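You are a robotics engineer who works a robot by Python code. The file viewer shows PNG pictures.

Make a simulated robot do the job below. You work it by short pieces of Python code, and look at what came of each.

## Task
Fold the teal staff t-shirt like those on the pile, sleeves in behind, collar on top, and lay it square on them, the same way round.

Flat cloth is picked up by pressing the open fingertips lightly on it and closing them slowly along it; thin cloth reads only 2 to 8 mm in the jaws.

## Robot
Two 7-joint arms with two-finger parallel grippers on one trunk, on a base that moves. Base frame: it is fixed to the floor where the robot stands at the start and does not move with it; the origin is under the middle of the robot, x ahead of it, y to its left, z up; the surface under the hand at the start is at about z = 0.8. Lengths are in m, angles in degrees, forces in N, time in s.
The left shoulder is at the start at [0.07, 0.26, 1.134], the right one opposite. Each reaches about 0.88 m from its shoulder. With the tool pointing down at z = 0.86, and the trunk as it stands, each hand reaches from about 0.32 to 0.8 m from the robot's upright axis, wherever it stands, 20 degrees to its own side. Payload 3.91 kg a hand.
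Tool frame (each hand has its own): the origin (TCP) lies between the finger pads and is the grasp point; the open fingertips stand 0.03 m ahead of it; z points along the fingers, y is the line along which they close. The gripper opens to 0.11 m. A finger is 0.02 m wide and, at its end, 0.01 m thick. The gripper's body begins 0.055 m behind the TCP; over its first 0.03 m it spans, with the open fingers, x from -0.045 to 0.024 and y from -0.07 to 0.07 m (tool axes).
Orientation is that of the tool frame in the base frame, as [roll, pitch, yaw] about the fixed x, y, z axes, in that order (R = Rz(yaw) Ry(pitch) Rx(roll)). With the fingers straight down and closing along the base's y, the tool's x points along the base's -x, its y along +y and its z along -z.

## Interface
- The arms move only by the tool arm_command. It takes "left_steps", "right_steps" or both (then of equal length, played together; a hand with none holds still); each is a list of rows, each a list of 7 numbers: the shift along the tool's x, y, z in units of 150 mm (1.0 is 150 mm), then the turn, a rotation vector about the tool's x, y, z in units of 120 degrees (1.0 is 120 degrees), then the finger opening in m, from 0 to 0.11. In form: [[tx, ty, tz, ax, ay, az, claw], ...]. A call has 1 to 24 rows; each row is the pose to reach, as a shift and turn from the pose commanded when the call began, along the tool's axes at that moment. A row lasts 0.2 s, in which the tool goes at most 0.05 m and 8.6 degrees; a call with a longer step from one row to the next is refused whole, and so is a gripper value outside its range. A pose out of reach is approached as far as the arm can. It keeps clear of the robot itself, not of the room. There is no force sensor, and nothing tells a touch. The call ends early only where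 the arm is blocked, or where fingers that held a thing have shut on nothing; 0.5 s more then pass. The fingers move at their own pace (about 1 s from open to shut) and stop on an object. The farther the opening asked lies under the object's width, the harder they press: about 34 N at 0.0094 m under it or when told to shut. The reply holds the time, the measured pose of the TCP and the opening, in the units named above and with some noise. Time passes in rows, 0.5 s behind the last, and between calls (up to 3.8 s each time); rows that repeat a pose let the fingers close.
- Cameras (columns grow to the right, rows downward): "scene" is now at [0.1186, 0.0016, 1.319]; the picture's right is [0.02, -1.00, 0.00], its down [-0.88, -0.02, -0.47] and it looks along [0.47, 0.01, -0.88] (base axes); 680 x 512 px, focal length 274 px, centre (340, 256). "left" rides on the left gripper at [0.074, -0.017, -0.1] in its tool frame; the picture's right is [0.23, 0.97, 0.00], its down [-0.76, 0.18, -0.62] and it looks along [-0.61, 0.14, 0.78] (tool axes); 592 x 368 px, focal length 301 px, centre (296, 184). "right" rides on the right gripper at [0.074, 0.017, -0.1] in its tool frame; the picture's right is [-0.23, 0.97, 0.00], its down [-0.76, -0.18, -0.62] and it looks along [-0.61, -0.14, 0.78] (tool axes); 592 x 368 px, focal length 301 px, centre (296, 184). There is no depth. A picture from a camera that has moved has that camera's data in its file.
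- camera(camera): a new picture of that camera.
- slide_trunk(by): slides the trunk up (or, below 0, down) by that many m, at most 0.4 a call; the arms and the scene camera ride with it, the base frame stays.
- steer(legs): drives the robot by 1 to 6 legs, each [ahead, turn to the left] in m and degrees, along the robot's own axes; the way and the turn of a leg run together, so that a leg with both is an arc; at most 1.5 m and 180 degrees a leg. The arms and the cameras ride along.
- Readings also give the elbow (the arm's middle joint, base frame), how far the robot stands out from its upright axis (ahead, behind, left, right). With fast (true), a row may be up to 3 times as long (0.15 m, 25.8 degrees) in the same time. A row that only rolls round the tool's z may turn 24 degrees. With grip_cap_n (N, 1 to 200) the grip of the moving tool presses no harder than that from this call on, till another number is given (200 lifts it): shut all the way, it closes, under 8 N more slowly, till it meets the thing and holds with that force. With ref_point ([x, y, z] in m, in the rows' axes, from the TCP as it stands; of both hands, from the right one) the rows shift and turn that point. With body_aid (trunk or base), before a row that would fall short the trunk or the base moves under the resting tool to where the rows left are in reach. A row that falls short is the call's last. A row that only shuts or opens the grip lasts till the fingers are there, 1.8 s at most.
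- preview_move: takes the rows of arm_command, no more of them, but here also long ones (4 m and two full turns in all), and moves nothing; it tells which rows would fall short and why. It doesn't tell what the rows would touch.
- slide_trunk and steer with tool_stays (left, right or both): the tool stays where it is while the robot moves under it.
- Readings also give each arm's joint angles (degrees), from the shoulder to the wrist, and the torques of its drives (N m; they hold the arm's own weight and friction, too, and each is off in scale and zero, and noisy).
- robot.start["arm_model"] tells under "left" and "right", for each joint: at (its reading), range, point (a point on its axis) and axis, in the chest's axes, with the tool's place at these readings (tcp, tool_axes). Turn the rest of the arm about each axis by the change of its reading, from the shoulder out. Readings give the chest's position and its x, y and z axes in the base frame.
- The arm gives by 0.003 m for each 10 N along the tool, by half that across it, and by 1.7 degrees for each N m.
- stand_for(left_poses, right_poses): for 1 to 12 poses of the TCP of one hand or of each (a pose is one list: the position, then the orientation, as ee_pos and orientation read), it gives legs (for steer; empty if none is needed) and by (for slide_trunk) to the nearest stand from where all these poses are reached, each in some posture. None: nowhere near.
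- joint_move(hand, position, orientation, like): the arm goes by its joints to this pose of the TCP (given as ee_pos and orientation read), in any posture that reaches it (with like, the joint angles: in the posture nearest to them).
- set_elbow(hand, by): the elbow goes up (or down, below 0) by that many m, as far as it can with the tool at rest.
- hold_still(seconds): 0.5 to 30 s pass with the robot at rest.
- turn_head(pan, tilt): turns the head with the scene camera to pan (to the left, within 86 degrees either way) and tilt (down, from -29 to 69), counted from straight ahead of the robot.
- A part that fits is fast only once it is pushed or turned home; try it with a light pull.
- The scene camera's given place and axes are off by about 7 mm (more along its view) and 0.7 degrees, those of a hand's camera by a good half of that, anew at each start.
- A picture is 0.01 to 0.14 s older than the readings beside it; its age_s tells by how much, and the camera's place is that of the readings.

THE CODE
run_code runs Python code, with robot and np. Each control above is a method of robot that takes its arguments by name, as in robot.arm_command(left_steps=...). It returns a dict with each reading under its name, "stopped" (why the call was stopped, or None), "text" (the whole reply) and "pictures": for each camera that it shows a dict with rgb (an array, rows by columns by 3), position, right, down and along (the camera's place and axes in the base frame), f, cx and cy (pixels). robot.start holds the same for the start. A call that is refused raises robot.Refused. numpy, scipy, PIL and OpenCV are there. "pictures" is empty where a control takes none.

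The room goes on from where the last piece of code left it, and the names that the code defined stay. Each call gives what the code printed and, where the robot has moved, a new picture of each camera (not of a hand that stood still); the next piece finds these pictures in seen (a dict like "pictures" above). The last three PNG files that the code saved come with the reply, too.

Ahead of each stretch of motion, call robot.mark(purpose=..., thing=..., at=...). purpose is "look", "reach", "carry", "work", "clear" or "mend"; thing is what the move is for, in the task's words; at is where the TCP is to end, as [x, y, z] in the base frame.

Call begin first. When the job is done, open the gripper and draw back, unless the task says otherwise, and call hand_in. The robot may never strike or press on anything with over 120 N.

Request:
begin()

```text
The code runs in /workdir/runs/start0.
clock: 0.0
left_ee_pos: [0.5227, 0.2863, 1.0505]
left_orientation: [-180.0, 0.0, -179.9]
left_grip_width: 0.11
left_joint angles: [131.4, 32.2, -123.6, 101.0, -74.6, 31.8, 152.9]
left_joint torques: [14.98, -5.08, 7.05, -4.86, 0.02, 0.11, -0.02]
left_elbow: [0.332, 0.44, 1.343]
right_ee_pos: [0.3515, -0.1622, 1.0545]
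right_orientation: [179.9, 0.1, 180.0]
right_grip_width: 0.11
right_joint angles: [130.1, 27.5, -96.0, 137.7, -70.7, 32.8, -155.9]
right_joint torques: [11.95, -2.63, 6.72, -2.47, 0.25, -0.07, -0.05]
right_elbow: [0.34, -0.407, 1.357]
trunk travel left (down, up): [-0.644, 0.296]
robot x, y, heading: [0.0028, -0.002, -0.1]
stands out: [0.58, 0.28, 0.52, 0.48]
chest position: [0.0002, 0.0, 1.1343]
chest axes: [[1.0, 0.0, -0.0002], [0.0, 1.0, 0.0], [0.0002, 0.0, 1.0]]
head pan, tilt: [1.2, 61.8]
at 0 s; pictures: scene, right, left
```

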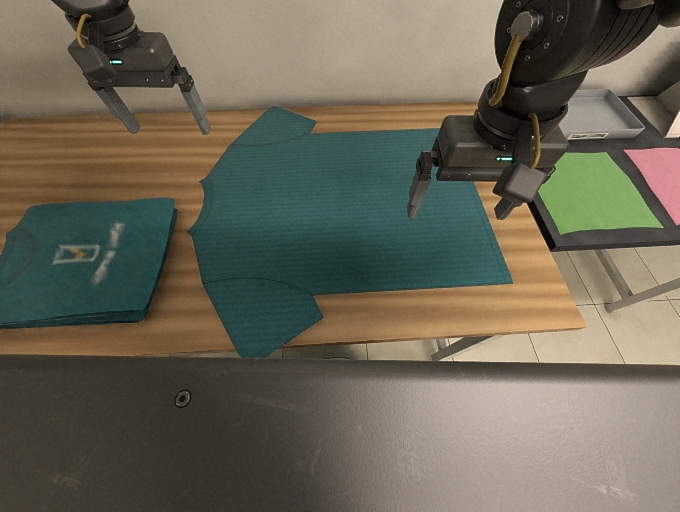

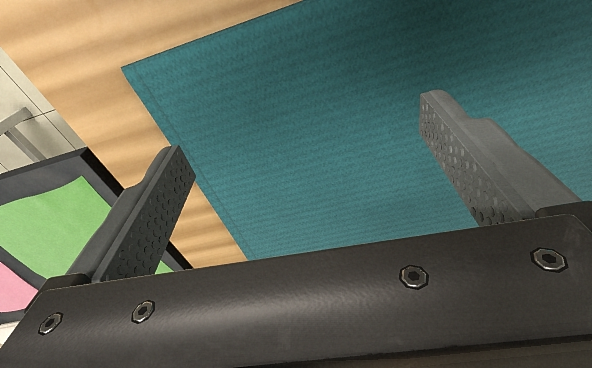

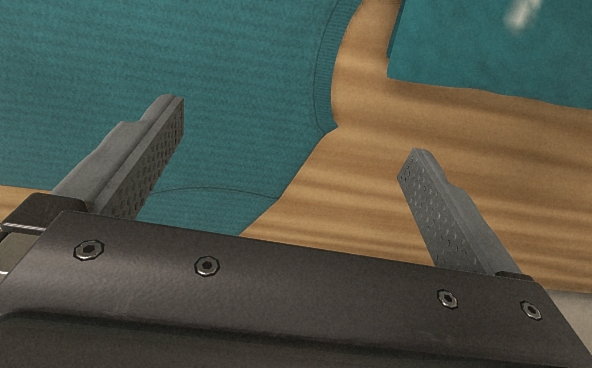

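```python
import cv2, json
from PIL import Image
print(robot.start.keys())
for k,v in robot.start.items():
    if k not in ('pictures','text'): print(k, v)
P=robot.start['pictures']
for c in P:
    print(c,{k:(v if k!='rgb' else v.shape) for k,v in P[c].items()})
Image.fromarray(P['scene']['rgb']).resize((2040,1536),Image.LANCZOS).save('s0.png')
```

```text
dict_keys(['stopped', 'text', 'clock', 'left_ee_pos', 'left_orientation', 'left_grip_width', 'left_joint angles', 'left_joint torques', 'left_elbow', 'right_ee_pos', 'right_orientation', 'right_grip_width', 'right_joint angles', 'right_joint torques', 'right_elbow', 'trunk travel left (down, up)', 'robot x, y, heading', 'stands out', 'chest position', 'chest axes', 'head pan, tilt', 'pictures', 'arm_model'])
stopped None
clock 0.0
left_ee_pos [0.5227, 0.2863, 1.0505]
left_orientation [-180.0, 0.0, -179.9]
left_grip_width 0.11
left_joint angles [131.4, 32.2, -123.6, 101.0, -74.6, 31.8, 152.9]
left_joint torques [14.98, -5.08, 7.05, -4.86, 0.02, 0.11, -0.02]
left_elbow [0.332, 0.44, 1.343]
right_ee_pos [0.3515, -0.1622, 1.0545]
right_orientation [179.9, 0.1, 180.0]
right_grip_width 0.11
right_joint angles [130.1, 27.5, -96.0, 137.7, -70.7, 32.8, -155.9]
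right_joint torques [11.95, -2.63, 6.72, -2.47, 0.25, -0.07, -0.05]
right_elbow [0.34, -0.407, 1.357]
trunk travel left (down, up) [-0.644, 0.296]
robot x, y, heading [0.0028, -0.002, -0.1]
stands out [0.58, 0.28, 0.52, 0.48]
chest position [0.0002, 0.0, 1.1343]
chest axes [[1.0, 0.0, -0.0002], [0.0, 1.0, 0.0], [0.0002, 0.0, 1.0]]
head pan, tilt [1.2, 61.8]
arm_model {'left': {'at': [131.45, 32.2, -123.58, 101.02, -74.58, 31.82, 152.91], 'range': [[-66.0, 170.0], [-23.0, 147.0], [-147.0, 147.0], [2.0, 144.0], [-84.0, 84.0], [-115.0, 115.0], [-172.0, 172.0]], 'point': [[0.0698, 0.1877, 0.0001], [0.0698, 0.2601, 0.0001], [0.1418, 0.3206, 0.0637], [0.3315, 0.4399, 0.2083], [0.486, 0.2677, 0.1724], [0.5223, 0.2863, 0.1065], [0.5223, 0.2863, 0.0515]], 'axis': [[0.0, -1.0, 0.0], [-0.6621, 0.0, 0.7494], [-0.6341, -0.5329, -0.5602], [0.3307, 0.468, -0.8195], [-0.756, -0.3884, -0.5269], [-0.4566, 0.8897, -0.0006], [0.0001, 0.0007, 1.0]], 'slides': [False, False, False, False, False, False, False], 'tcp': [0.5223, 0.2862, -0.0835], 'tool_axes': [[-1.0, -0.0013, 0.0001], [-0.0013, 1.0, -0.0007], [-0.0001, -0.0007, -1.0]]}, 'right': {'at': [130.06, 27.47, -95.98, 137.67, -70.68, 32.82, -155.91], 'range': [[-66.0, 170.0], [-23.0, 147.0], [-147.0, 147.0], [2.0, 144.0], [-84.0, 84.0], [-115.0, 115.0], [-172.0, 172.0]], 'point': [[0.0698, -0.1878, 0.0001], [0.0698, -0.2602, 0.0001], [0.1469, -0.3126, 0.0649], [0.3397, -0.4074, 0.2229], [0.3123, -0.1797, 0.1754], [0.3508, -0.1625, 0.1104], [0.3509, -0.1624, 0.0554]], 'axis': [[0.0, -1.0, 0.0], [0.6437, 0.0, -0.7653], [0.679, -0.4613, 0.5711], [-0.6034, 0.0925, 0.7921], [0.7664, 0.3417, 0.5439], [-0.4076, 0.9132, 0.0006], [0.0018, 0.0015, -1.0]], 'slides': [False, False, False, False, False, False, False], 'tcp': [0.3512, -0.1622, -0.0796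], 'tool_axes': [[-1.0, 0.0006, -0.0018], [0.0006, 1.0, 0.0015], [0.0018, 0.0015, -1.0]]}}
scene {'position': array([0.1186, 0.0016, 1.319 ]), 'right': array([ 0.0217, -0.9998,  0.    ]), 'down': array([-0.8812, -0.0192, -0.4724]), 'along': array([ 0.4723,  0.0102, -0.8814]), 'f': 273.6, 'cx': 340.0, 'cy': 256.0, 'age_s': 0.095, 'rgb': (512, 680, 3)}
right {'position': array([ 0.2793, -0.1454,  1.1553]), 'right': array([0.2271, 0.9739, 0.0022]), 'down': array([ 0.7612, -0.1789,  0.6234]), 'along': array([ 0.6075, -0.1398, -0.7819]), 'f': 301.0, 'cx': 296.0, 'cy': 184.0, 'age_s': 0.081, 'rgb': (368, 592, 3)}
left {'position': array([0.4492, 0.2692, 1.1515]), 'right': array([-2.294e-01,  9.733e-01,  3.000e-04]), 'down': array([0.7619, 0.1793, 0.6223]), 'along': array([ 0.6057,  0.143 , -0.7827]), 'f': 301.0, 'cx': 296.0, 'cy': 184.0, 'age_s': 0.094, 'rgb': (368, 592, 3)}
at 0 s; pictures: none, as the robot has not moved
```

View /workdir/runs/start0/s0.png

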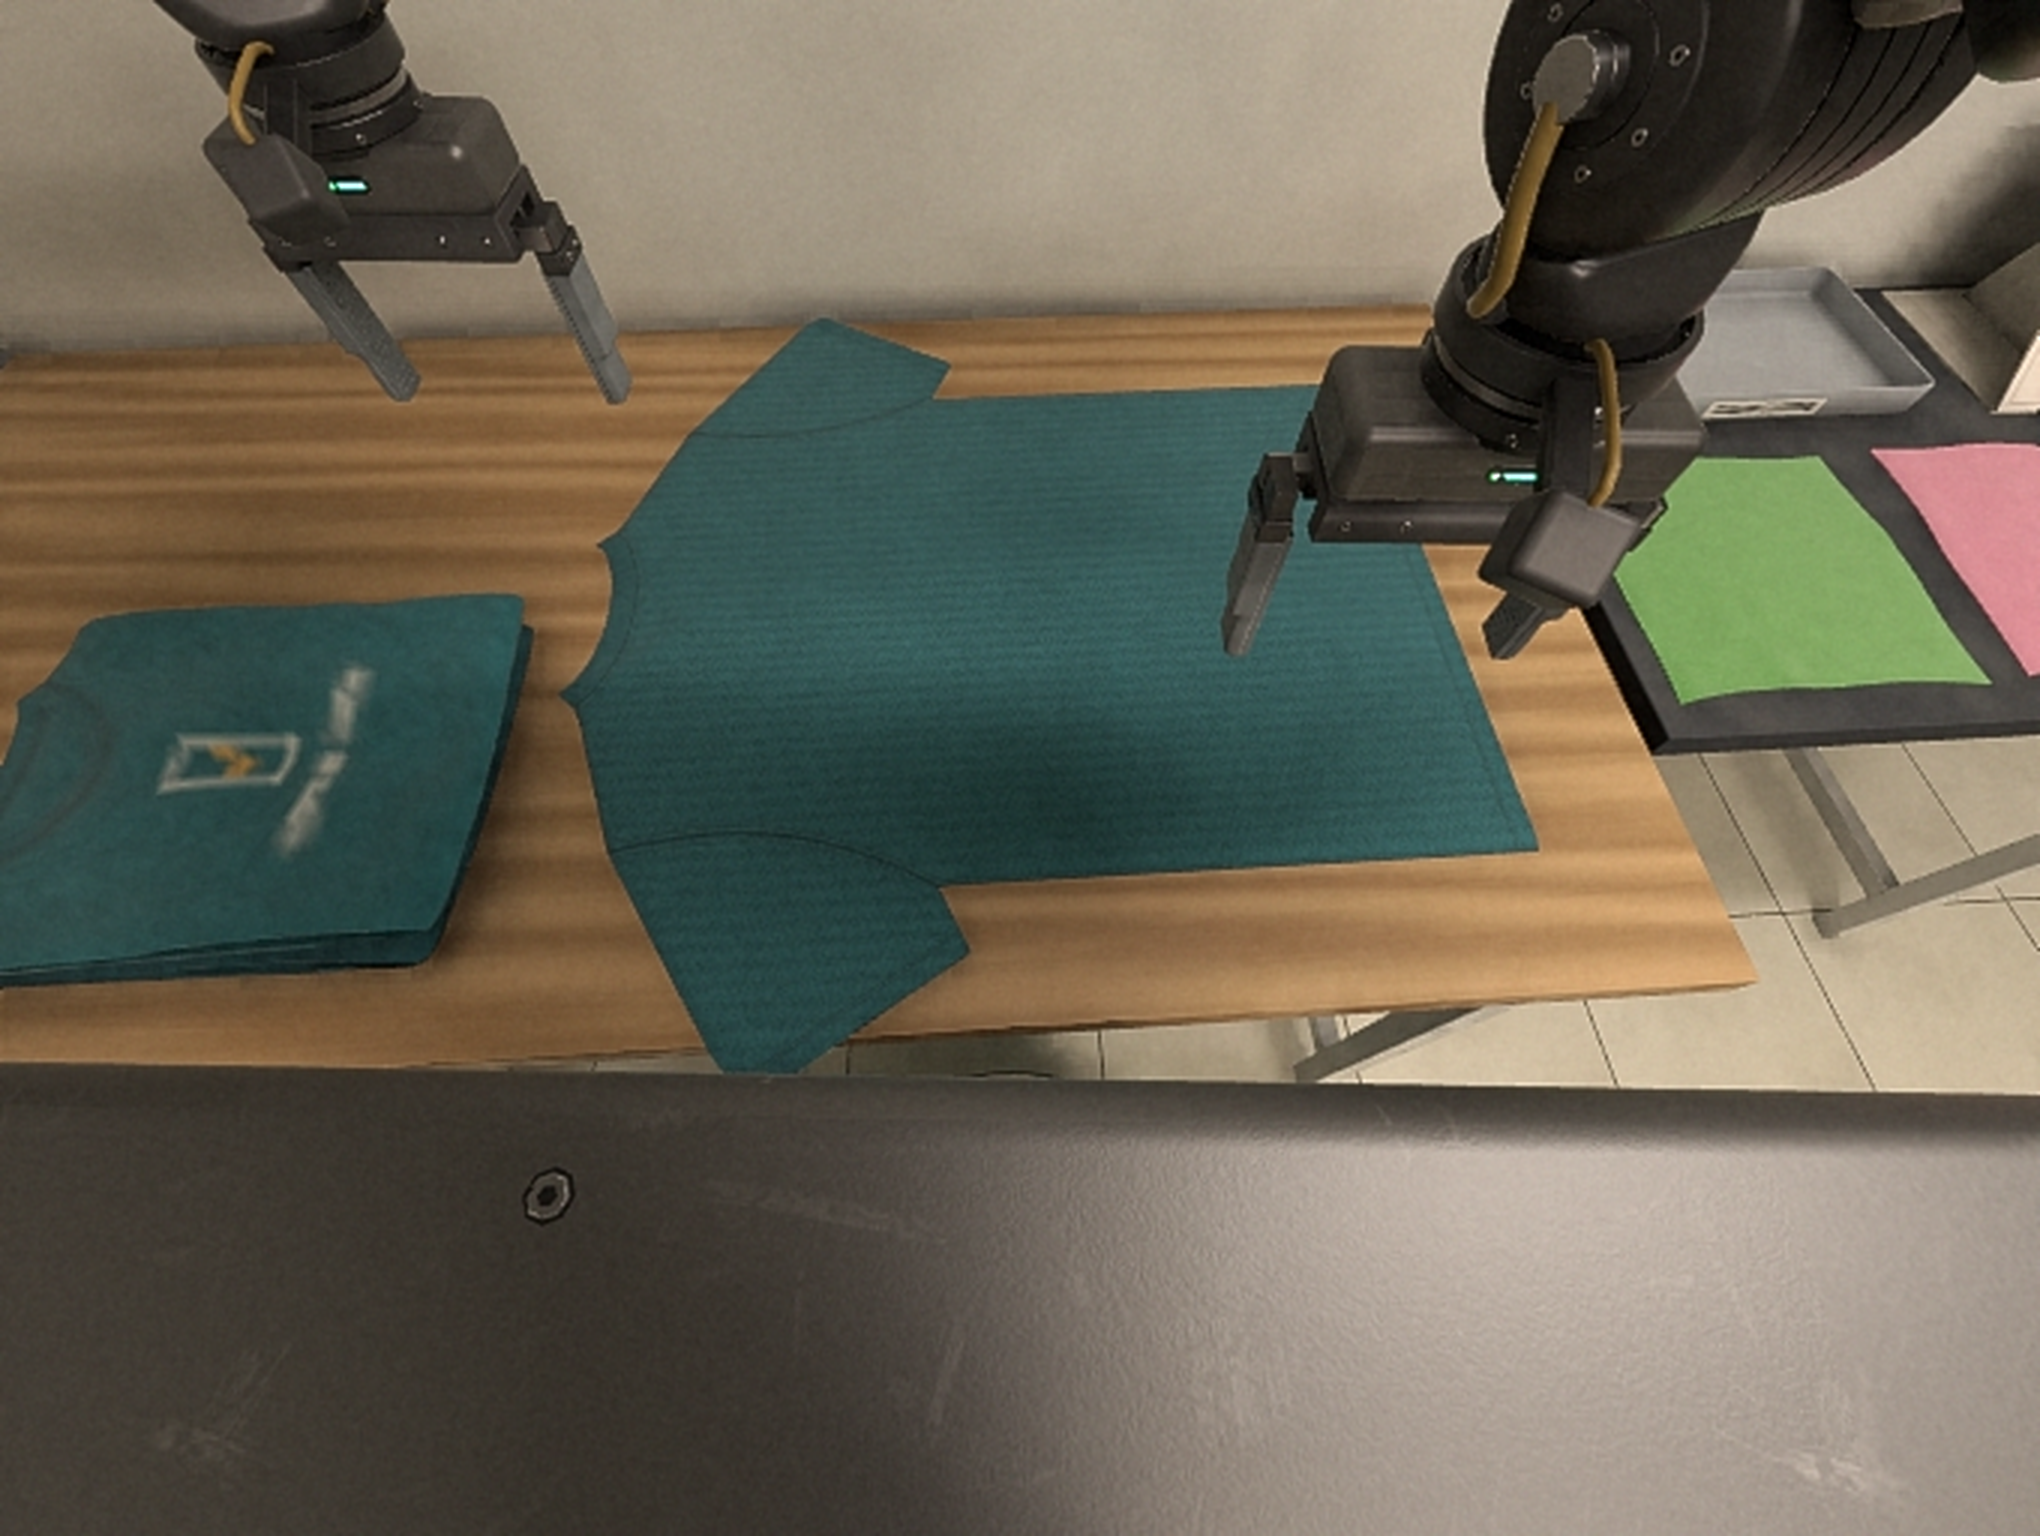

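```python
from scipy.spatial.transform import Rotation as Rot
def ray(p,u,v):
    d=np.array(p['along'])+np.array(p['right'])*(u-p['cx'])/p['f']+np.array(p['down'])*(v-p['cy'])/p['f']
    return np.array(p['position']),d/np.linalg.norm(d)
def unp(p,u,v,z):
    o,d=ray(p,u,v); return o+d*(z-o[2])/d[2]
def proj(p,X):
    X=np.asarray(X,float)-np.array(p['position'])
    w=X@np.array(p['along'])
    return np.stack([p['cx']+p['f']*(X@np.array(p['right']))/w,p['cy']+p['f']*(X@np.array(p['down']))/w],-1)
def tri(obs):
    A=np.zeros((3,3));b=np.zeros(3)
    for p,u,v in obs:
        o,d=ray(p,u,v);M=np.eye(3)-np.outer(d,d);A+=M;b+=M@o
    X=np.linalg.solve(A,b)
    return X,[np.round(proj(p,X)-[u,v],1) for p,u,v in obs]
def ortho(p,z,name=None,xr=(0.1,1.0),yr=(-0.6,0.95),s=1000,grid=True):
    xs=np.arange(xr[1],xr[0],-1/s);ys=np.arange(yr[1],yr[0],-1/s)
    Y,X=np.meshgrid(ys,xs)
    Q=np.stack([X,Y,np.full_like(X,z)],-1)
    uv=proj(p,Q).astype(np.float32)
    im=cv2.remap(p['rgb'],uv[...,0],uv[...,1],cv2.INTER_CUBIC)
    w=(Q-np.array(p['position']))@np.array(p['along']); im[w<0.02]=0
    if grid:
        ov=im.copy()
        for x in np.arange(np.ceil(xr[0]*20)/20,xr[1],0.05):
            r=int(round((xr[1]-x)*s));cv2.line(ov,(0,r),(im.shape[1],r),(255,255,255),1)
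        for y in np.arange(np.ceil(yr[0]*20)/20,yr[1],0.05):
            c=int(round((yr[1]-y)*s));cv2.line(ov,(c,0),(c,im.shape[0]),(255,255,255),1)
        im=cv2.addWeighted(im,0.8,ov,0.2,0)
        for x in np.arange(np.ceil(xr[0]*10)/10,xr[1],0.1):
            r=int(round((xr[1]-x)*s));cv2.putText(im,'%.1f'%x,(2,r-2),0,0.5,(255,255,0),1)
        for y in np.arange(np.ceil(yr[0]*10)/10,yr[1],0.1):
            c=int(round((yr[1]-y)*s));cv2.putText(im,'%.1f'%y,(c+2,14),0,0.5,(255,255,0),1)
    if name: Image.fromarray(im).save(name)
    return im
S=P['scene']
print(tri([(S,1538/3-.33,851/3-.33),(P['right'],121,68)]))
print(tri([(S,597/3-.33,544/3-.33),(P['left'],338,127)]))
print(tri([(S,690/3-.33,434/3-.33),(P['left'],279,198)]))
print(tri([(S,521/3-.33,596/3-.33),(P['left'],387,77)]))
ortho(S,0.8,'o0.png')
```

```text
(array([ 0.34429566, -0.36048888,  0.79345595]), [array([ 5. , -0.1]), array([ 8. , -1.5])])
(array([0.61654753, 0.37121256, 0.79126016]), [array([ 1.9, -1.4]), array([ 4. , -2.3])])
(array([0.74410836, 0.3163391 , 0.80299827]), [array([ 1. , -2.2]), array([ 2.6, -3.3])])
(array([0.53506121, 0.39769654, 0.81682051]), [array([ 2.1, -0.8]), array([ 4.3, -1.5])])
at 0 s; pictures: o0.png
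```

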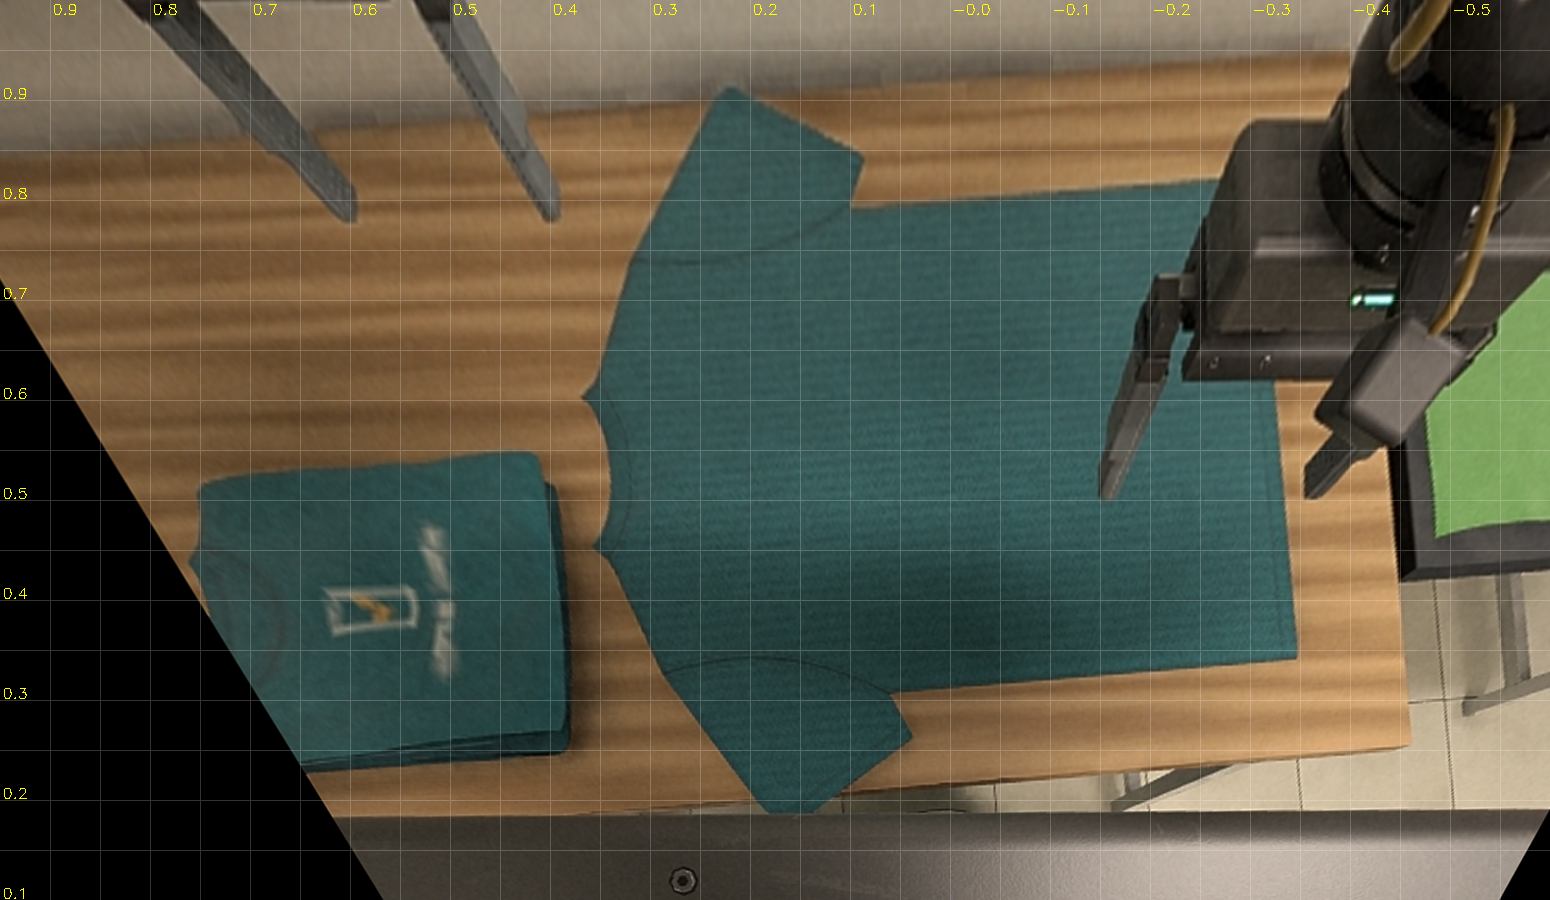

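```python
robot.mark(purpose="look",thing="pile of folded t-shirts",at=[0.5227,0.2863,1.0505])
r=robot.turn_head(pan=32,tilt=55)
print(r['text'])
S1=robot.camera(camera='scene')['pictures']['scene']
print({k:v for k,v in S1.items() if k!='rgb'})
ortho(S1,0.8,'o1.png',yr=(-0.5,1.1))
Image.fromarray(S1['rgb']).resize((2040,1536),Image.LANCZOS).save('s1.png')
```

```text
clock: 1.4
left_ee_pos: [0.5227, 0.2863, 1.0505]
left_orientation: [-180.0, 0.0, -179.9]
left_grip_width: 0.11
left_joint angles: [131.4, 32.2, -123.6, 101.0, -74.6, 31.8, 152.9]
left_joint torques: [14.79, -5.23, 7.24, -4.96, -0.06, 0.26, 0.02]
left_elbow: [0.332, 0.44, 1.343]
right_ee_pos: [0.3515, -0.1621, 1.0545]
right_orientation: [179.9, 0.1, 180.0]
right_grip_width: 0.11
right_joint angles: [130.1, 27.5, -96.0, 137.7, -70.7, 32.8, -155.9]
right_joint torques: [11.65, -2.6, 7.28, -2.43, 0.25, -0.13, -0.01]
right_elbow: [0.34, -0.407, 1.357]
trunk travel left (down, up): [-0.644, 0.296]
robot x, y, heading: [0.0028, -0.002, -0.1]
stands out: [0.58, 0.28, 0.52, 0.48]
chest position: [0.0002, 0.0001, 1.1343]
chest axes: [[1.0, 0.0, -0.0002], [0.0, 1.0, 0.0], [0.0002, 0.0, 1.0]]
head pan, tilt: [31.9, 55.1]
{'position': array([0.1153, 0.0407, 1.3275]), 'right': array([ 5.289e-01, -8.487e-01, -1.000e-04]), 'down': array([-0.6961, -0.4337, -0.5722]), 'along': array([ 0.4856,  0.3026, -0.8201]), 'f': 273.6, 'cx': 340.0, 'cy': 256.0, 'age_s': 0.082}
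at 1 s; pictures: scene, o1.png
```

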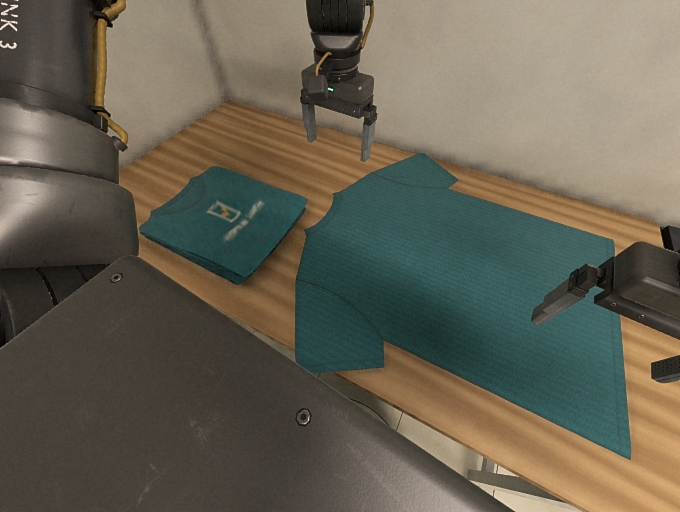

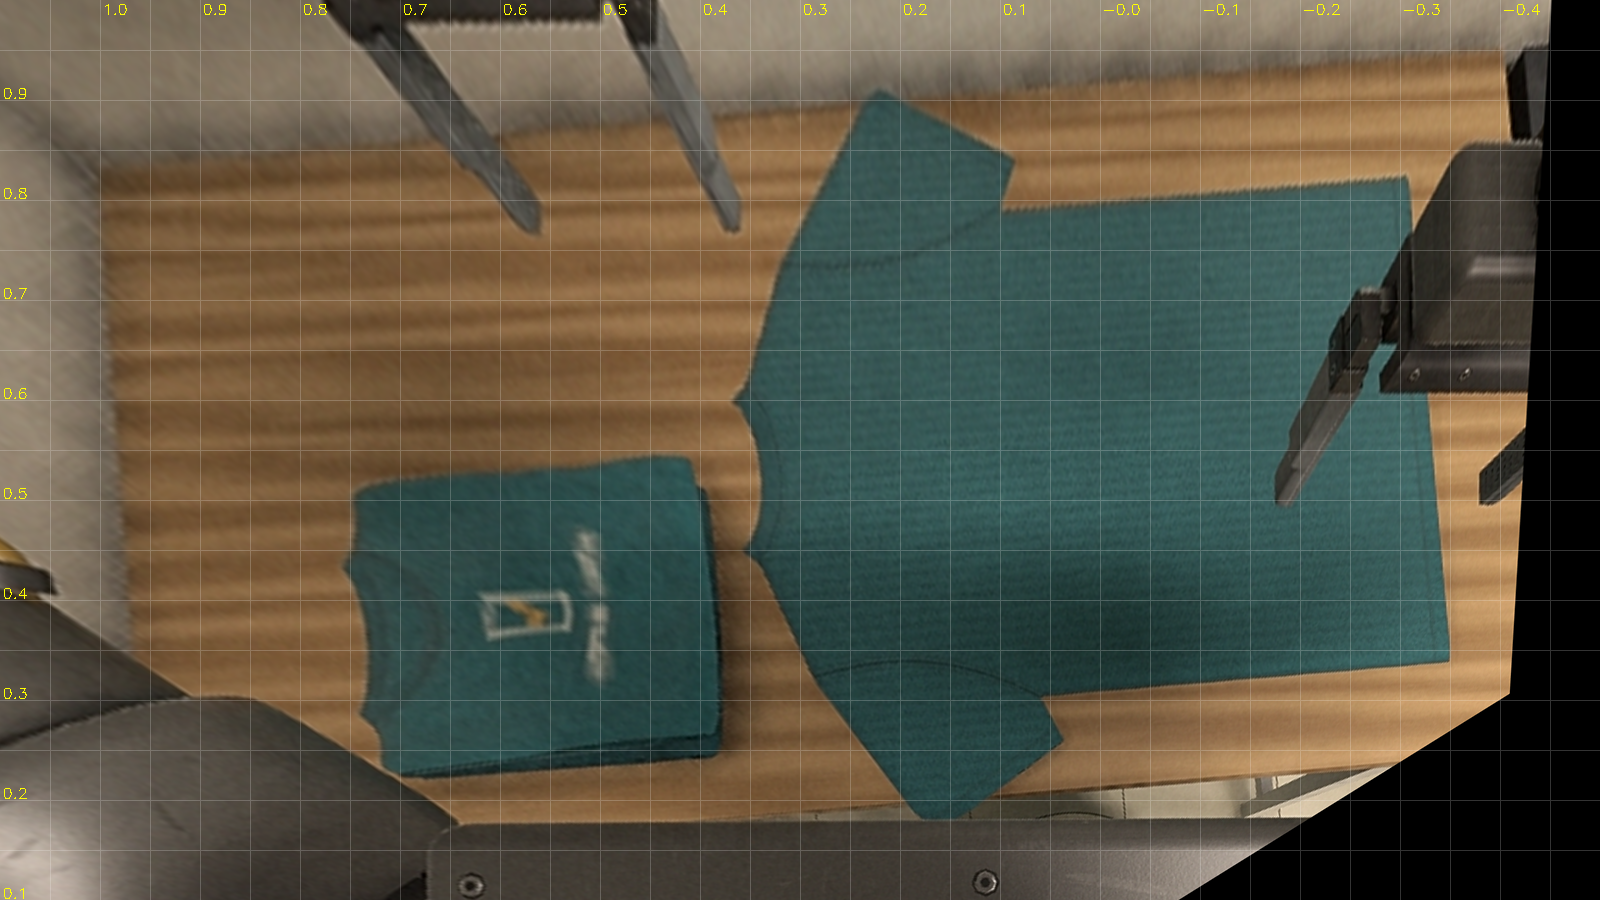

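```python
def avgpic(c,n=6):
    ps=[robot.camera(camera=c)['pictures'][c] for _ in range(n)]
    p=dict(ps[-1]);p['rgb']=np.mean([q['rgb'].astype(float) for q in ps],0).round().astype(np.uint8)
    return p
def crop(p,box,k,name,gain=1.0):
    im=Image.fromarray(np.clip(p['rgb'].astype(float)*gain,0,255).astype(np.uint8)).crop(box)
    im=im.resize((im.width*k,im.height*k),Image.BICUBIC)
    a=np.array(im)
    for u in range((box[0]//10+1)*10,box[2],10):
        x=int((u-box[0]+.5)*k);cv2.line(a,(x,0),(x,6),(255,255,0),1)
        if u%20==0: cv2.putText(a,str(u),(x-12,20),0,0.45,(255,255,0),1)
    for v in range((box[1]//10+1)*10,box[3],10):
        y=int((v-box[1]+.5)*k);cv2.line(a,(0,y),(6,y),(255,255,0),1)
        if v%20==0: cv2.putText(a,str(v),(8,y+4),0,0.45,(255,255,0),1)
    Image.fromarray(a).save(name)
S1=avgpic('scene');L0=avgpic('left');R0=avgpic('right')
crop(S1,(125,150,325,300),7,'c1.png',1.6)
crop(L0,(260,0,592,220),4,'c2.png',1.5)
crop(S,(0,180,200,340),7,'c3.png',1.6)
```

```text
at 1 s; pictures: c1.png, c2.png, c3.png
```

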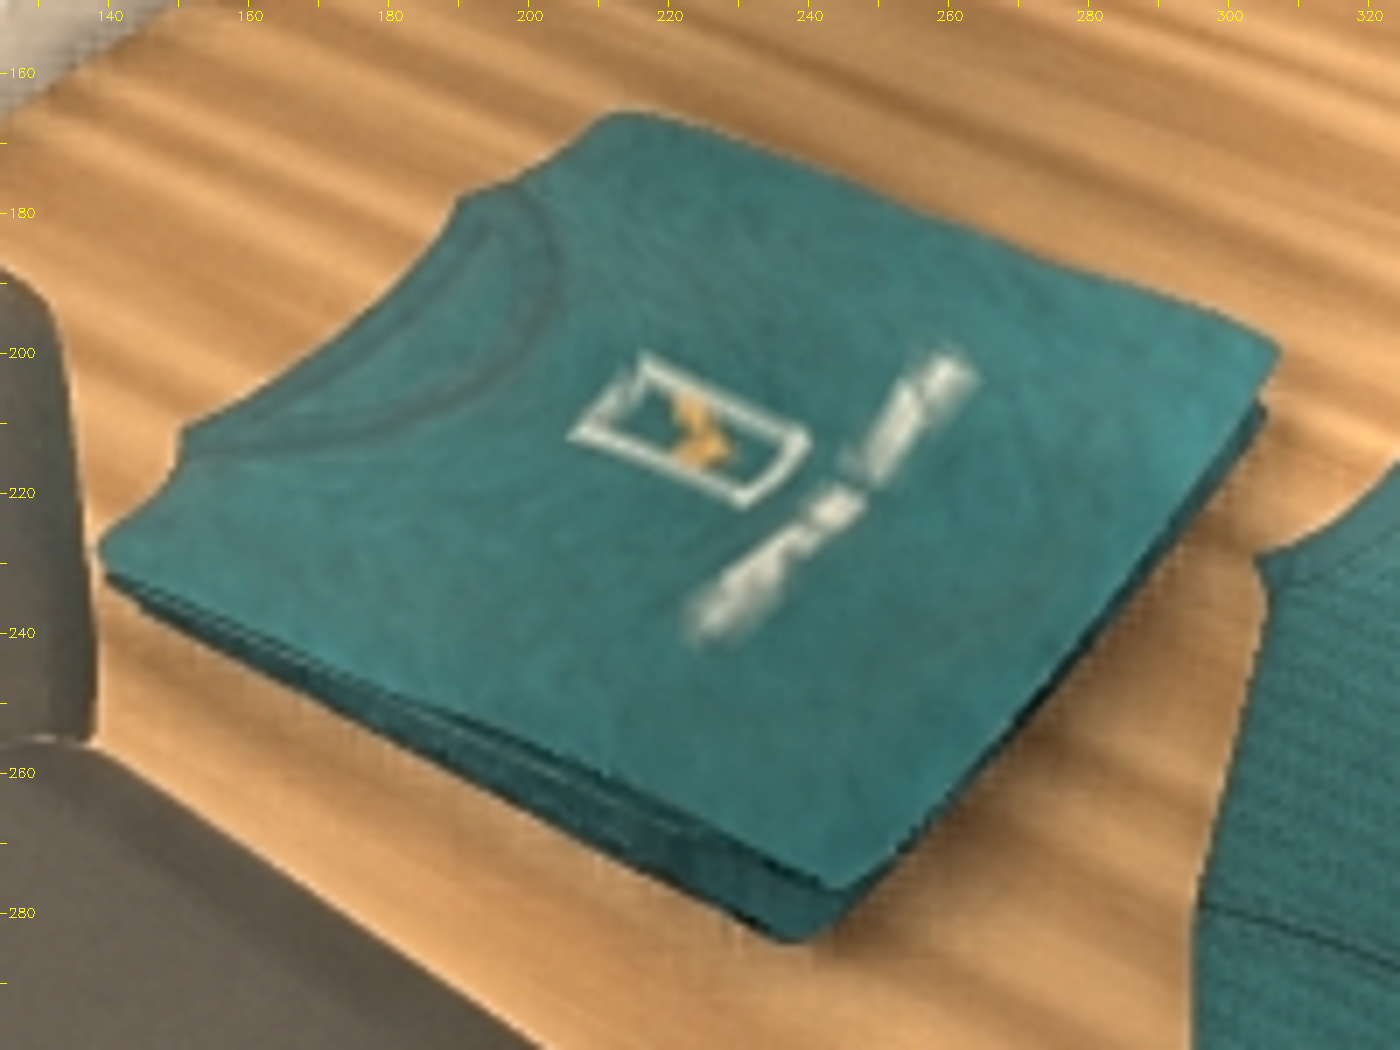

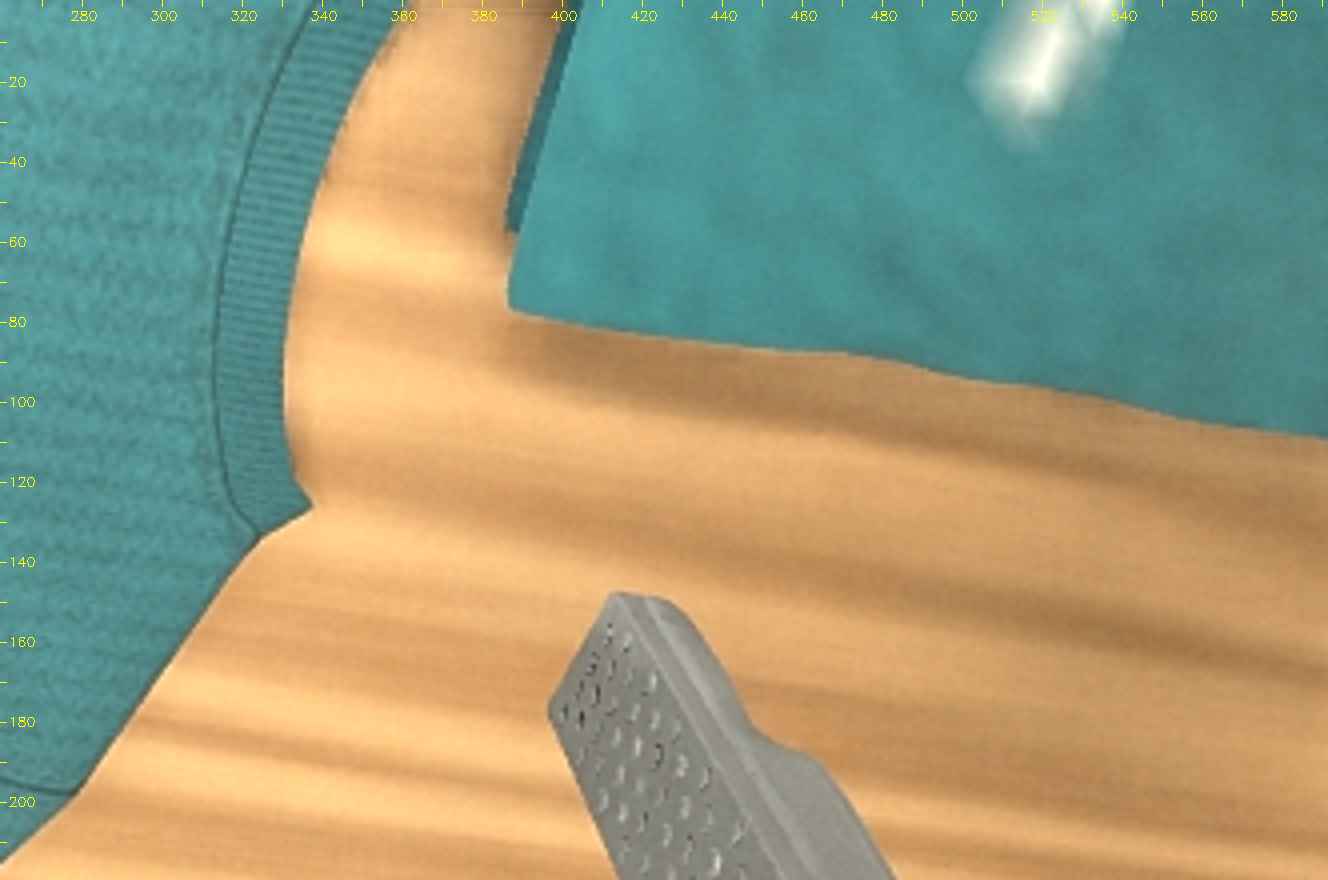

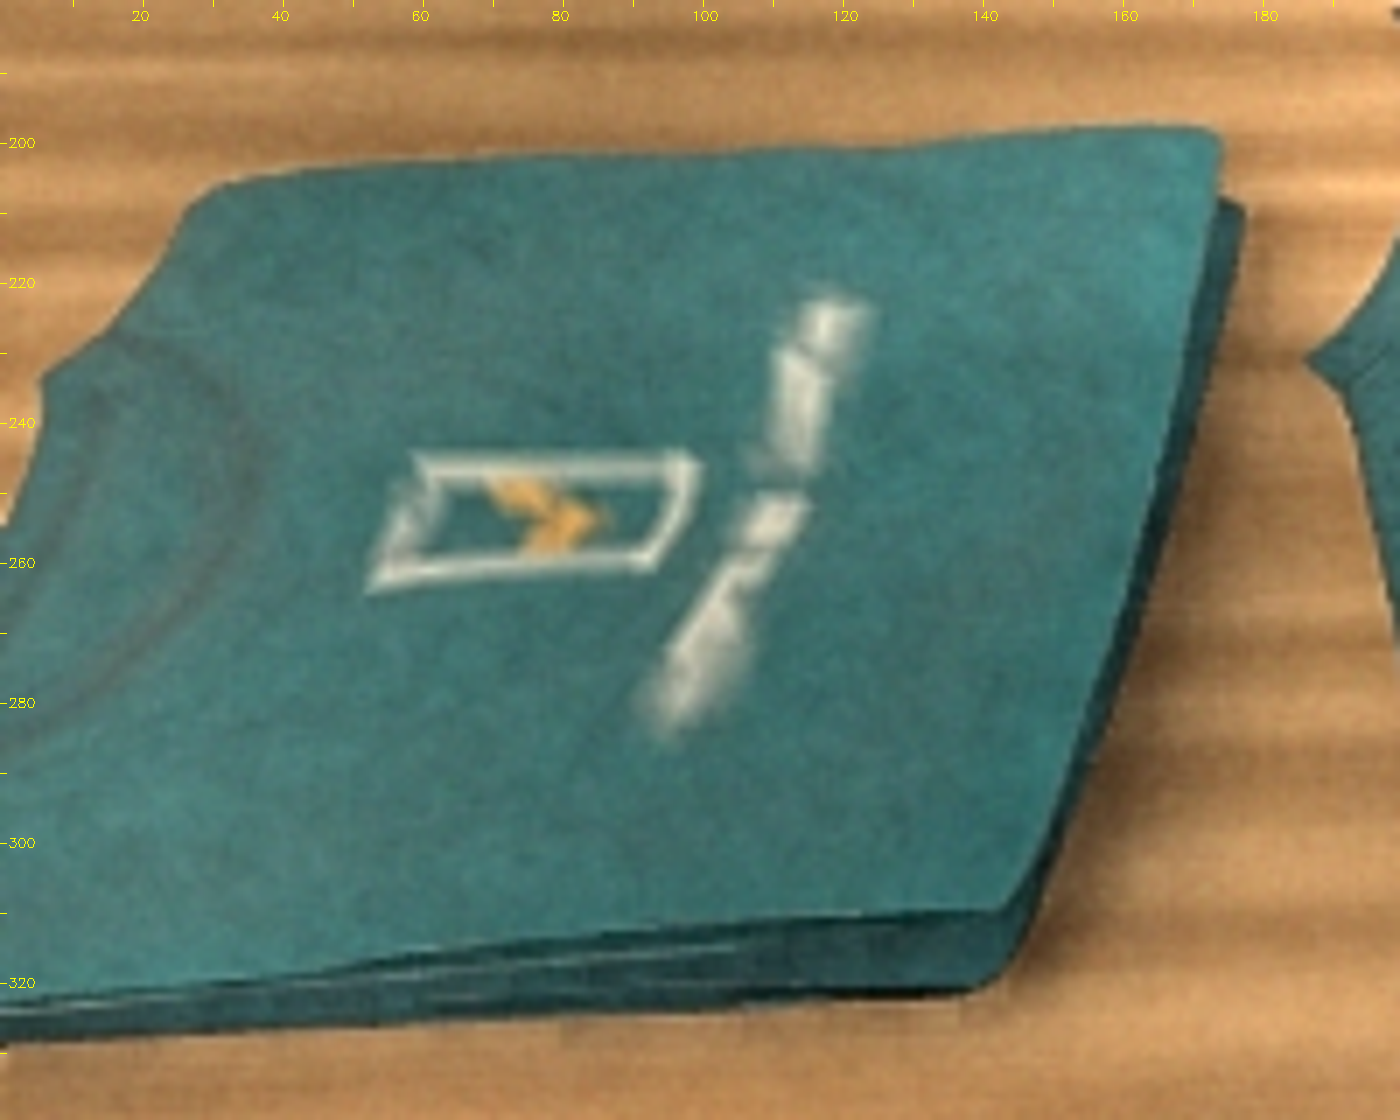

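```python
def sheet(items,name,k=10,h=16,cols=5,gain=1.5):
    tiles=[]
    for lab,p,u,v in items:
        u0,v0=int(round(u))-h,int(round(v))-h
        im=Image.fromarray(np.clip(p['rgb'].astype(float)*gain,0,255).astype(np.uint8)).crop((u0,v0,u0+2*h,v0+2*h)).resize((2*h*k,2*h*k),Image.BICUBIC)
        a=np.array(im)
        cx,cy=int((u-u0+.5)*k),int((v-v0+.5)*k)
        cv2.circle(a,(cx,cy),3,(255,0,0),-1)
        cv2.putText(a,'%s %.1f,%.1f'%(lab,u,v),(4,16),0,0.55,(255,255,0),2)
        cv2.rectangle(a,(0,0),(a.shape[1]-1,a.shape[0]-1),(0,0,0),1)
        tiles.append(a)
    while len(tiles)%cols: tiles.append(np.zeros_like(tiles[0]))
    Image.fromarray(np.vstack([np.hstack(tiles[i:i+cols]) for i in range(0,len(tiles),cols)])).save(name)
def Rm(o): return Rot.from_euler('xyz',o,degrees=True).as_matrix()
st=robot.start
items=[]
for hand in ('left','right'):
    R=Rm(st[hand+'_orientation']);t=np.array(st[hand+'_ee_pos'])
    for sy in (1,-1):
        X=t+R@np.array([0.01,sy*0.055,0.03])
        for nm,p in (('S',S),('S1',S1),(hand,L0 if hand=='left' else R0)):
            uv=proj(p,X); items.append((nm+hand[0]+str(sy),p,uv[0],uv[1]))
sheet(items,'f.png',cols=6,k=8,h=18)
items=[('hemN',S,512.3,283.3),('hemN',S1,630,458),('hemN',R0,121,68),('colF',S,198.7,181),('colF',S1,332,193.5),('colF',L0,337.5,126),
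('colN',S,186,231),('colN',S1,303.5,229.5),('shF',S,229.7,144.3),('shF',S1,371,172),('shF',L0,278.5,197.5),('hemF',S1,613,239),
('slF1',S,274,105.5),('slF1',S1,421,152.5),('slF2',S,316,121),('slF2',S1,458,179),('pitF',S,310,133),('pitF',S1,450,188),('slN2',S,323,317),('slN2',S1,384,367),('pitN',S,313.5,295),('pitN',S1,383,340),('shN',S,203,284),('shN',S1,295,279)]
sheet(items,'g.png',cols=6,k=10,h=14)
```

```text
at 1 s; pictures: f.png, g.png
```

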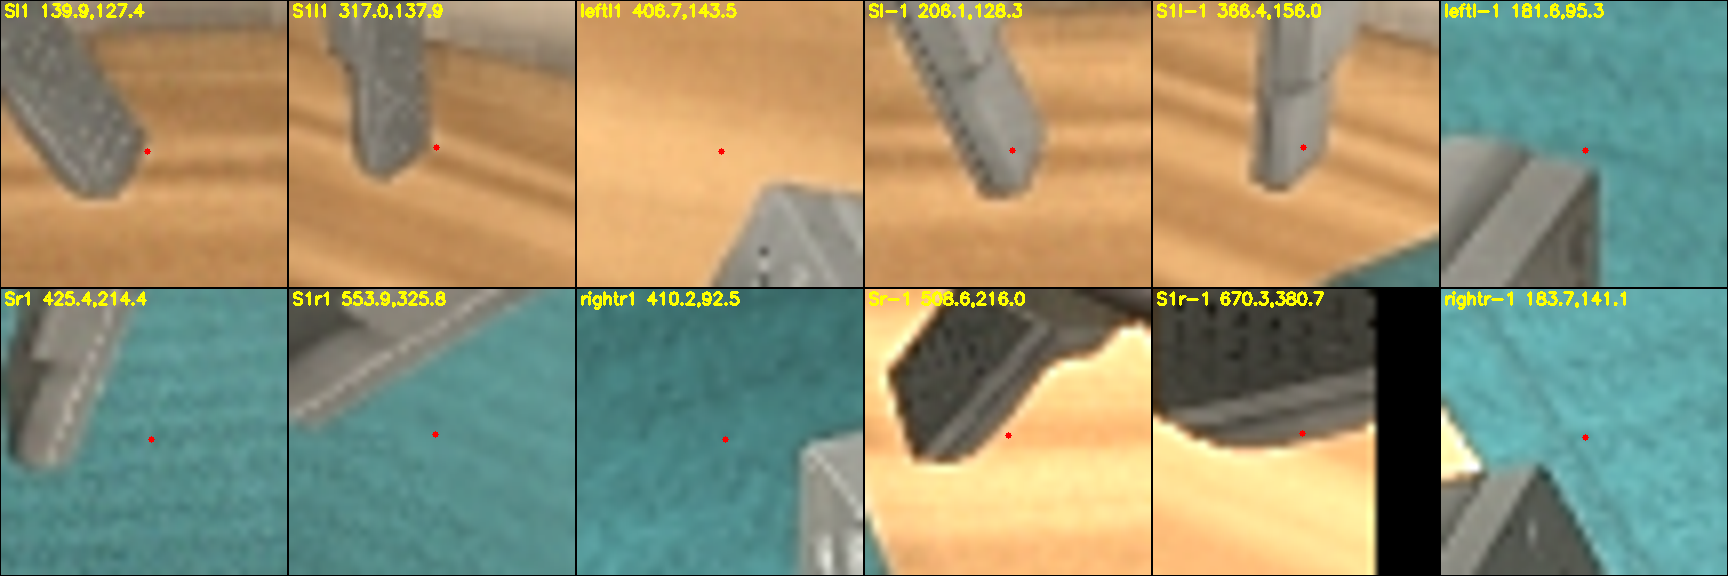

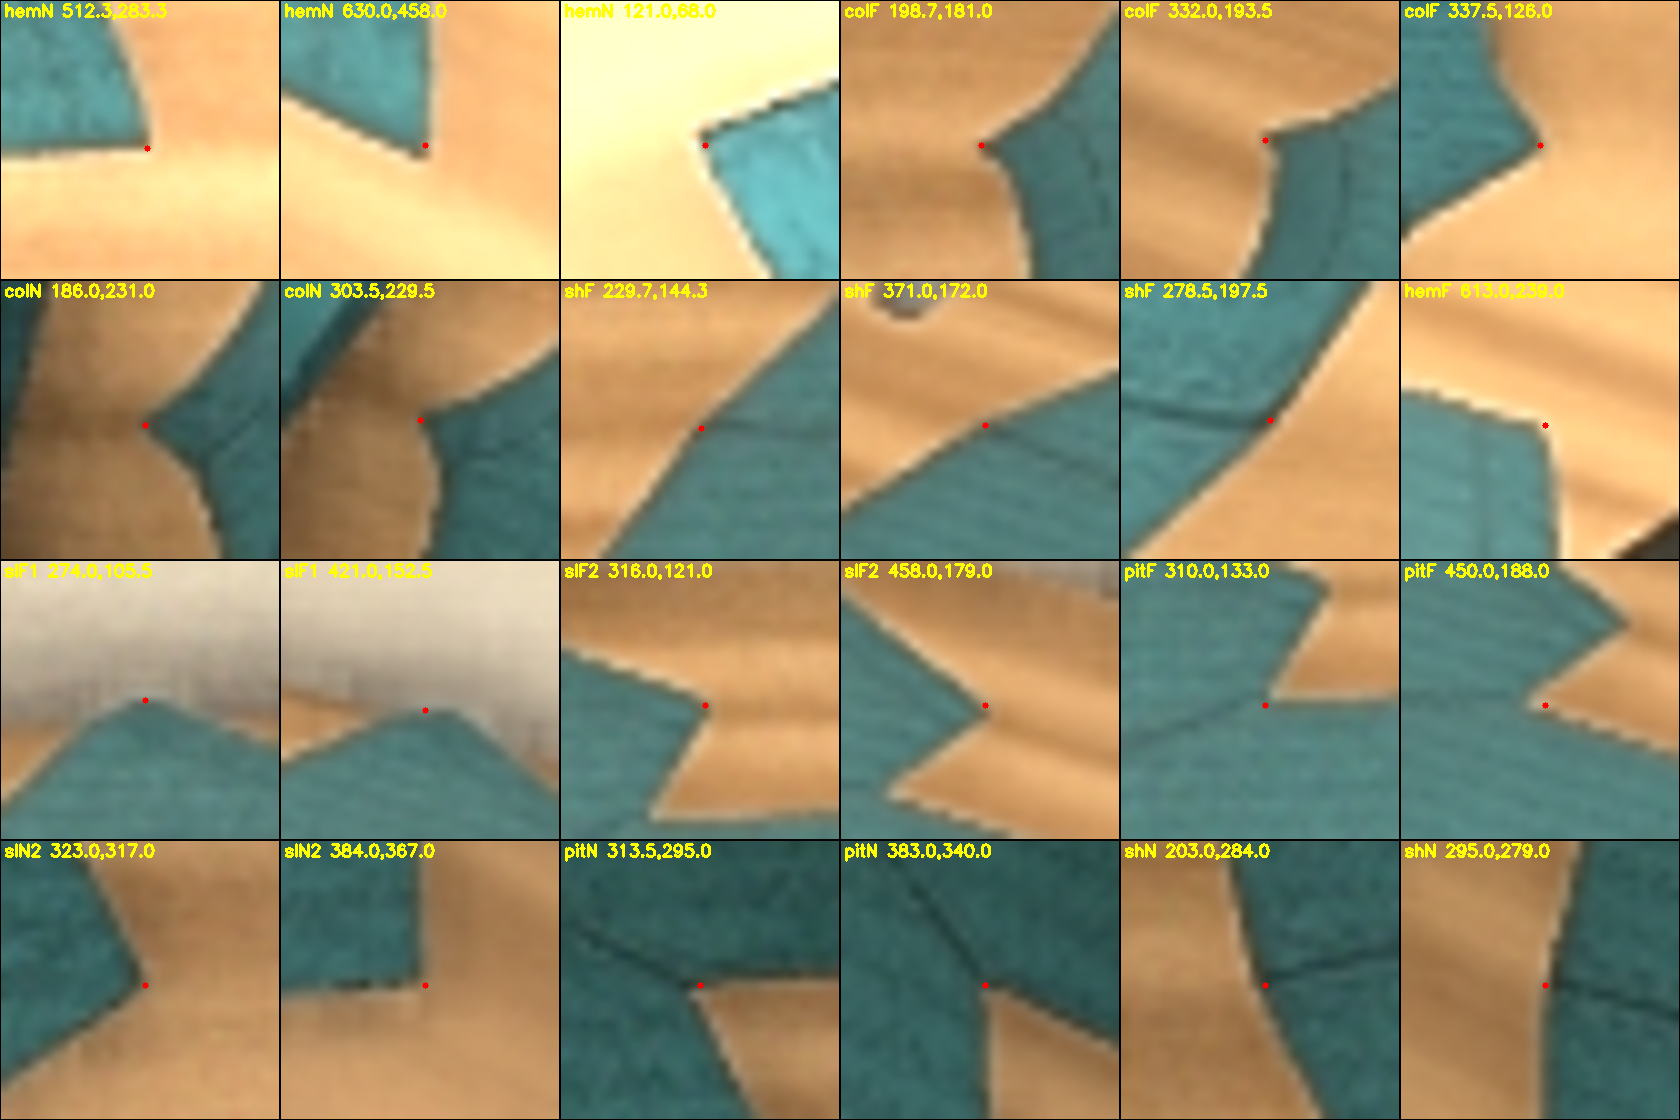

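```python
from scipy.optimize import least_squares
def corr(p,e):
    B=np.array([p['right'],p['down'],p['along']]).T
    U,_,Vt=np.linalg.svd(B);B=U@Vt
    B2=B@Rot.from_rotvec(e[3:6]).as_matrix()
    q=dict(p);q['position']=np.array(p['position'])+B@e[:3];q['right'],q['down'],q['along']=B2.T
    return q
def tp(hand,rd,v): return np.array(rd[hand+'_ee_pos'])+Rm(rd[hand+'_orientation'])@np.array(v)
known=[ # cam, pic, X, uv
('scene',S,tp('left',st,[.01,.055,.03]),(135.9,133.2)),('scene',S,tp('left',st,[-.01,.055,.03]),(139.9,126.6)),
('scene',S1,tp('left',st,[.01,.055,.03]),(310.6,142.1)),('scene',S1,tp('left',st,[-.01,.055,.03]),(316.2,138.3)),
('scene',S,tp('left',st,[.01,-.055,.03]),(202.4,134.2)),('scene',S1,tp('left',st,[.01,-.055,.03]),(360.0,160.6)),
('scene',S,tp('right',st,[.01,.055,.03]),(415,218.1)),('scene',S,tp('right',st,[.01,-.055,.03]),(497,219.1)),('scene',S,tp('right',st,[-.01,-.055,.03]),(493.6,208.2)),
('left',L0,tp('left',st,[.01,.055,.03]),(412.6,147.6)),('left',L0,tp('left',st,[-.01,.055,.03]),(396.5,177)),('left',L0,tp('left',st,[.01,-.055,.03]),(183.4,97.8)),
('right',R0,tp('right',st,[.01,.055,.03]),(420,93.5)),('right',R0,tp('right',st,[.01,-.055,.03]),(178.1,144.5))]
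pts={'hemN':[('scene',S,512.6,283.0),('scene',S1,630.3,459.3),('right',R0,120.3,66.8)],
'colF':[('scene',S,198.5,181),('scene',S1,331.8,193.2),('left',L0,337.8,126.2)],
'colN':[('scene',S,186,231),('scene',S1,303.4,229.3)],
'shF':[('scene',S,229.7,143.8),('scene',S1,371,172),('left',L0,278,197.8)],
'hemF':[('scene',S1,612.8,239.2)],
'slF1':[('scene',S,274,105.5),('scene',S1,422.5,152.3)],
'slF2':[('scene',S,316.5,121),('scene',S1,458.4,179.7)],
'pitF':[('scene',S,310.2,132.4),('scene',S1,448,188)],
'slN2':[('scene',S,323,317),('scene',S1,383.7,367)],
'pitN':[('scene',S,312.8,295.2),('scene',S1,383.2,340)],
'shN':[('scene',S,202.5,284),('scene',S1,295.3,279)]}
names=list(pts)
ci={'scene':0,'left':6,'right':12}
def res(x):
    r=[]
    for c,p,X,uv in known: r+=list((proj(corr(p,x[ci[c]:ci[c]+6]),X)-uv)/1.2)
    for i,n in enumerate(names):
        X=[x[19+2*i],x[20+2*i],x[18]]
        for c,p,u,v in pts[n]: r+=list((proj(corr(p,x[ci[c]:ci[c]+6]),X)-[u,v])/0.6)
    for c,s in (('scene',1),('left',.6),('right',.6)):
        e=x[ci[c]:ci[c]+6]; r+=list(e/(s*np.array([.005,.005,.009,.009,.009,.009])))
    return np.array(r)
x0=np.r_[np.zeros(18),0.8,np.concatenate([unp(pts[n][0][1],*pts[n][0][2:],0.8)[:2] for n in names])]
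sol=least_squares(res,x0,x_scale=0.01);x=sol.x
np.set_printoptions(precision=4,suppress=True,linewidth=160)
E={c:x[ci[c]:ci[c]+6] for c in ci};print(E,x[18],np.sqrt(np.diag(np.linalg.inv(sol.jac.T@sol.jac)))[18])
print(np.round(res(x),1))
K={n:x[19+2*i:21+2*i] for i,n in enumerate(names)};print(K)
```

```text
{'scene': array([ 0.0078, -0.0029, -0.0084,  0.0035,  0.0058,  0.0062]), 'left': array([-0.002 , -0.0022,  0.0028, -0.0022,  0.0001, -0.    ]), 'right': array([-0.0004, -0.0029,  0.0084, -0.001 , -0.002 , -0.0032])} 0.8026958908005187 0.003330864075685285
[ 0.1  0.1  0.4 -0.8  0.5  0.2  0.6 -0.7 -0.9 -0.2 -0.3 -0.4  0.7 -0.1 -0.3 -0.  -0.5 -0.7  0.2 -0.9 -0.9  0.7  0.3 -0.  -0.2 -0.1  0.4 -0.3  0.3  0.1 -0.5
  0.  -0.2  0.3  0.1 -0.   1.  -0.8  0.4 -0.4 -0.4  0.3  0.6 -0.1 -0.2  0.9 -0.2  0.5 -0.3  0.7 -0.   0.  -1.5  0.   1.4  0.6 -0.1 -0.1  0.   0.1  0.3 -0.
 -0.2 -0.1  0.1  0.2  0.  -0.2 -0.2  0.   0.2  0.  -0.4  0.1  0.5  0.1  1.6 -0.6 -0.9  0.4  0.6  0.7 -0.7 -0.7  0.5 -0.4  0.  -0.  -0.1 -1.   1.6 -0.2 -0.4
 -0.6]
{'hemN': array([ 0.3426, -0.3626]), 'colF': array([0.6139, 0.361 ]), 'colN': array([0.4605, 0.3506]), 'shF': array([0.7514, 0.31  ]), 'hemF': array([ 0.8365, -0.3255]), 'slF1': array([0.9286, 0.2111]), 'slF2': array([0.8566, 0.0727]), 'pitF': array([0.8053, 0.0875]), 'slN2': array([0.2654, 0.0276]), 'pitN': array([0.3101, 0.0505]), 'shN': array([0.3311, 0.28  ])}
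at 1 s; pictures: none, as the robot has not moved
```

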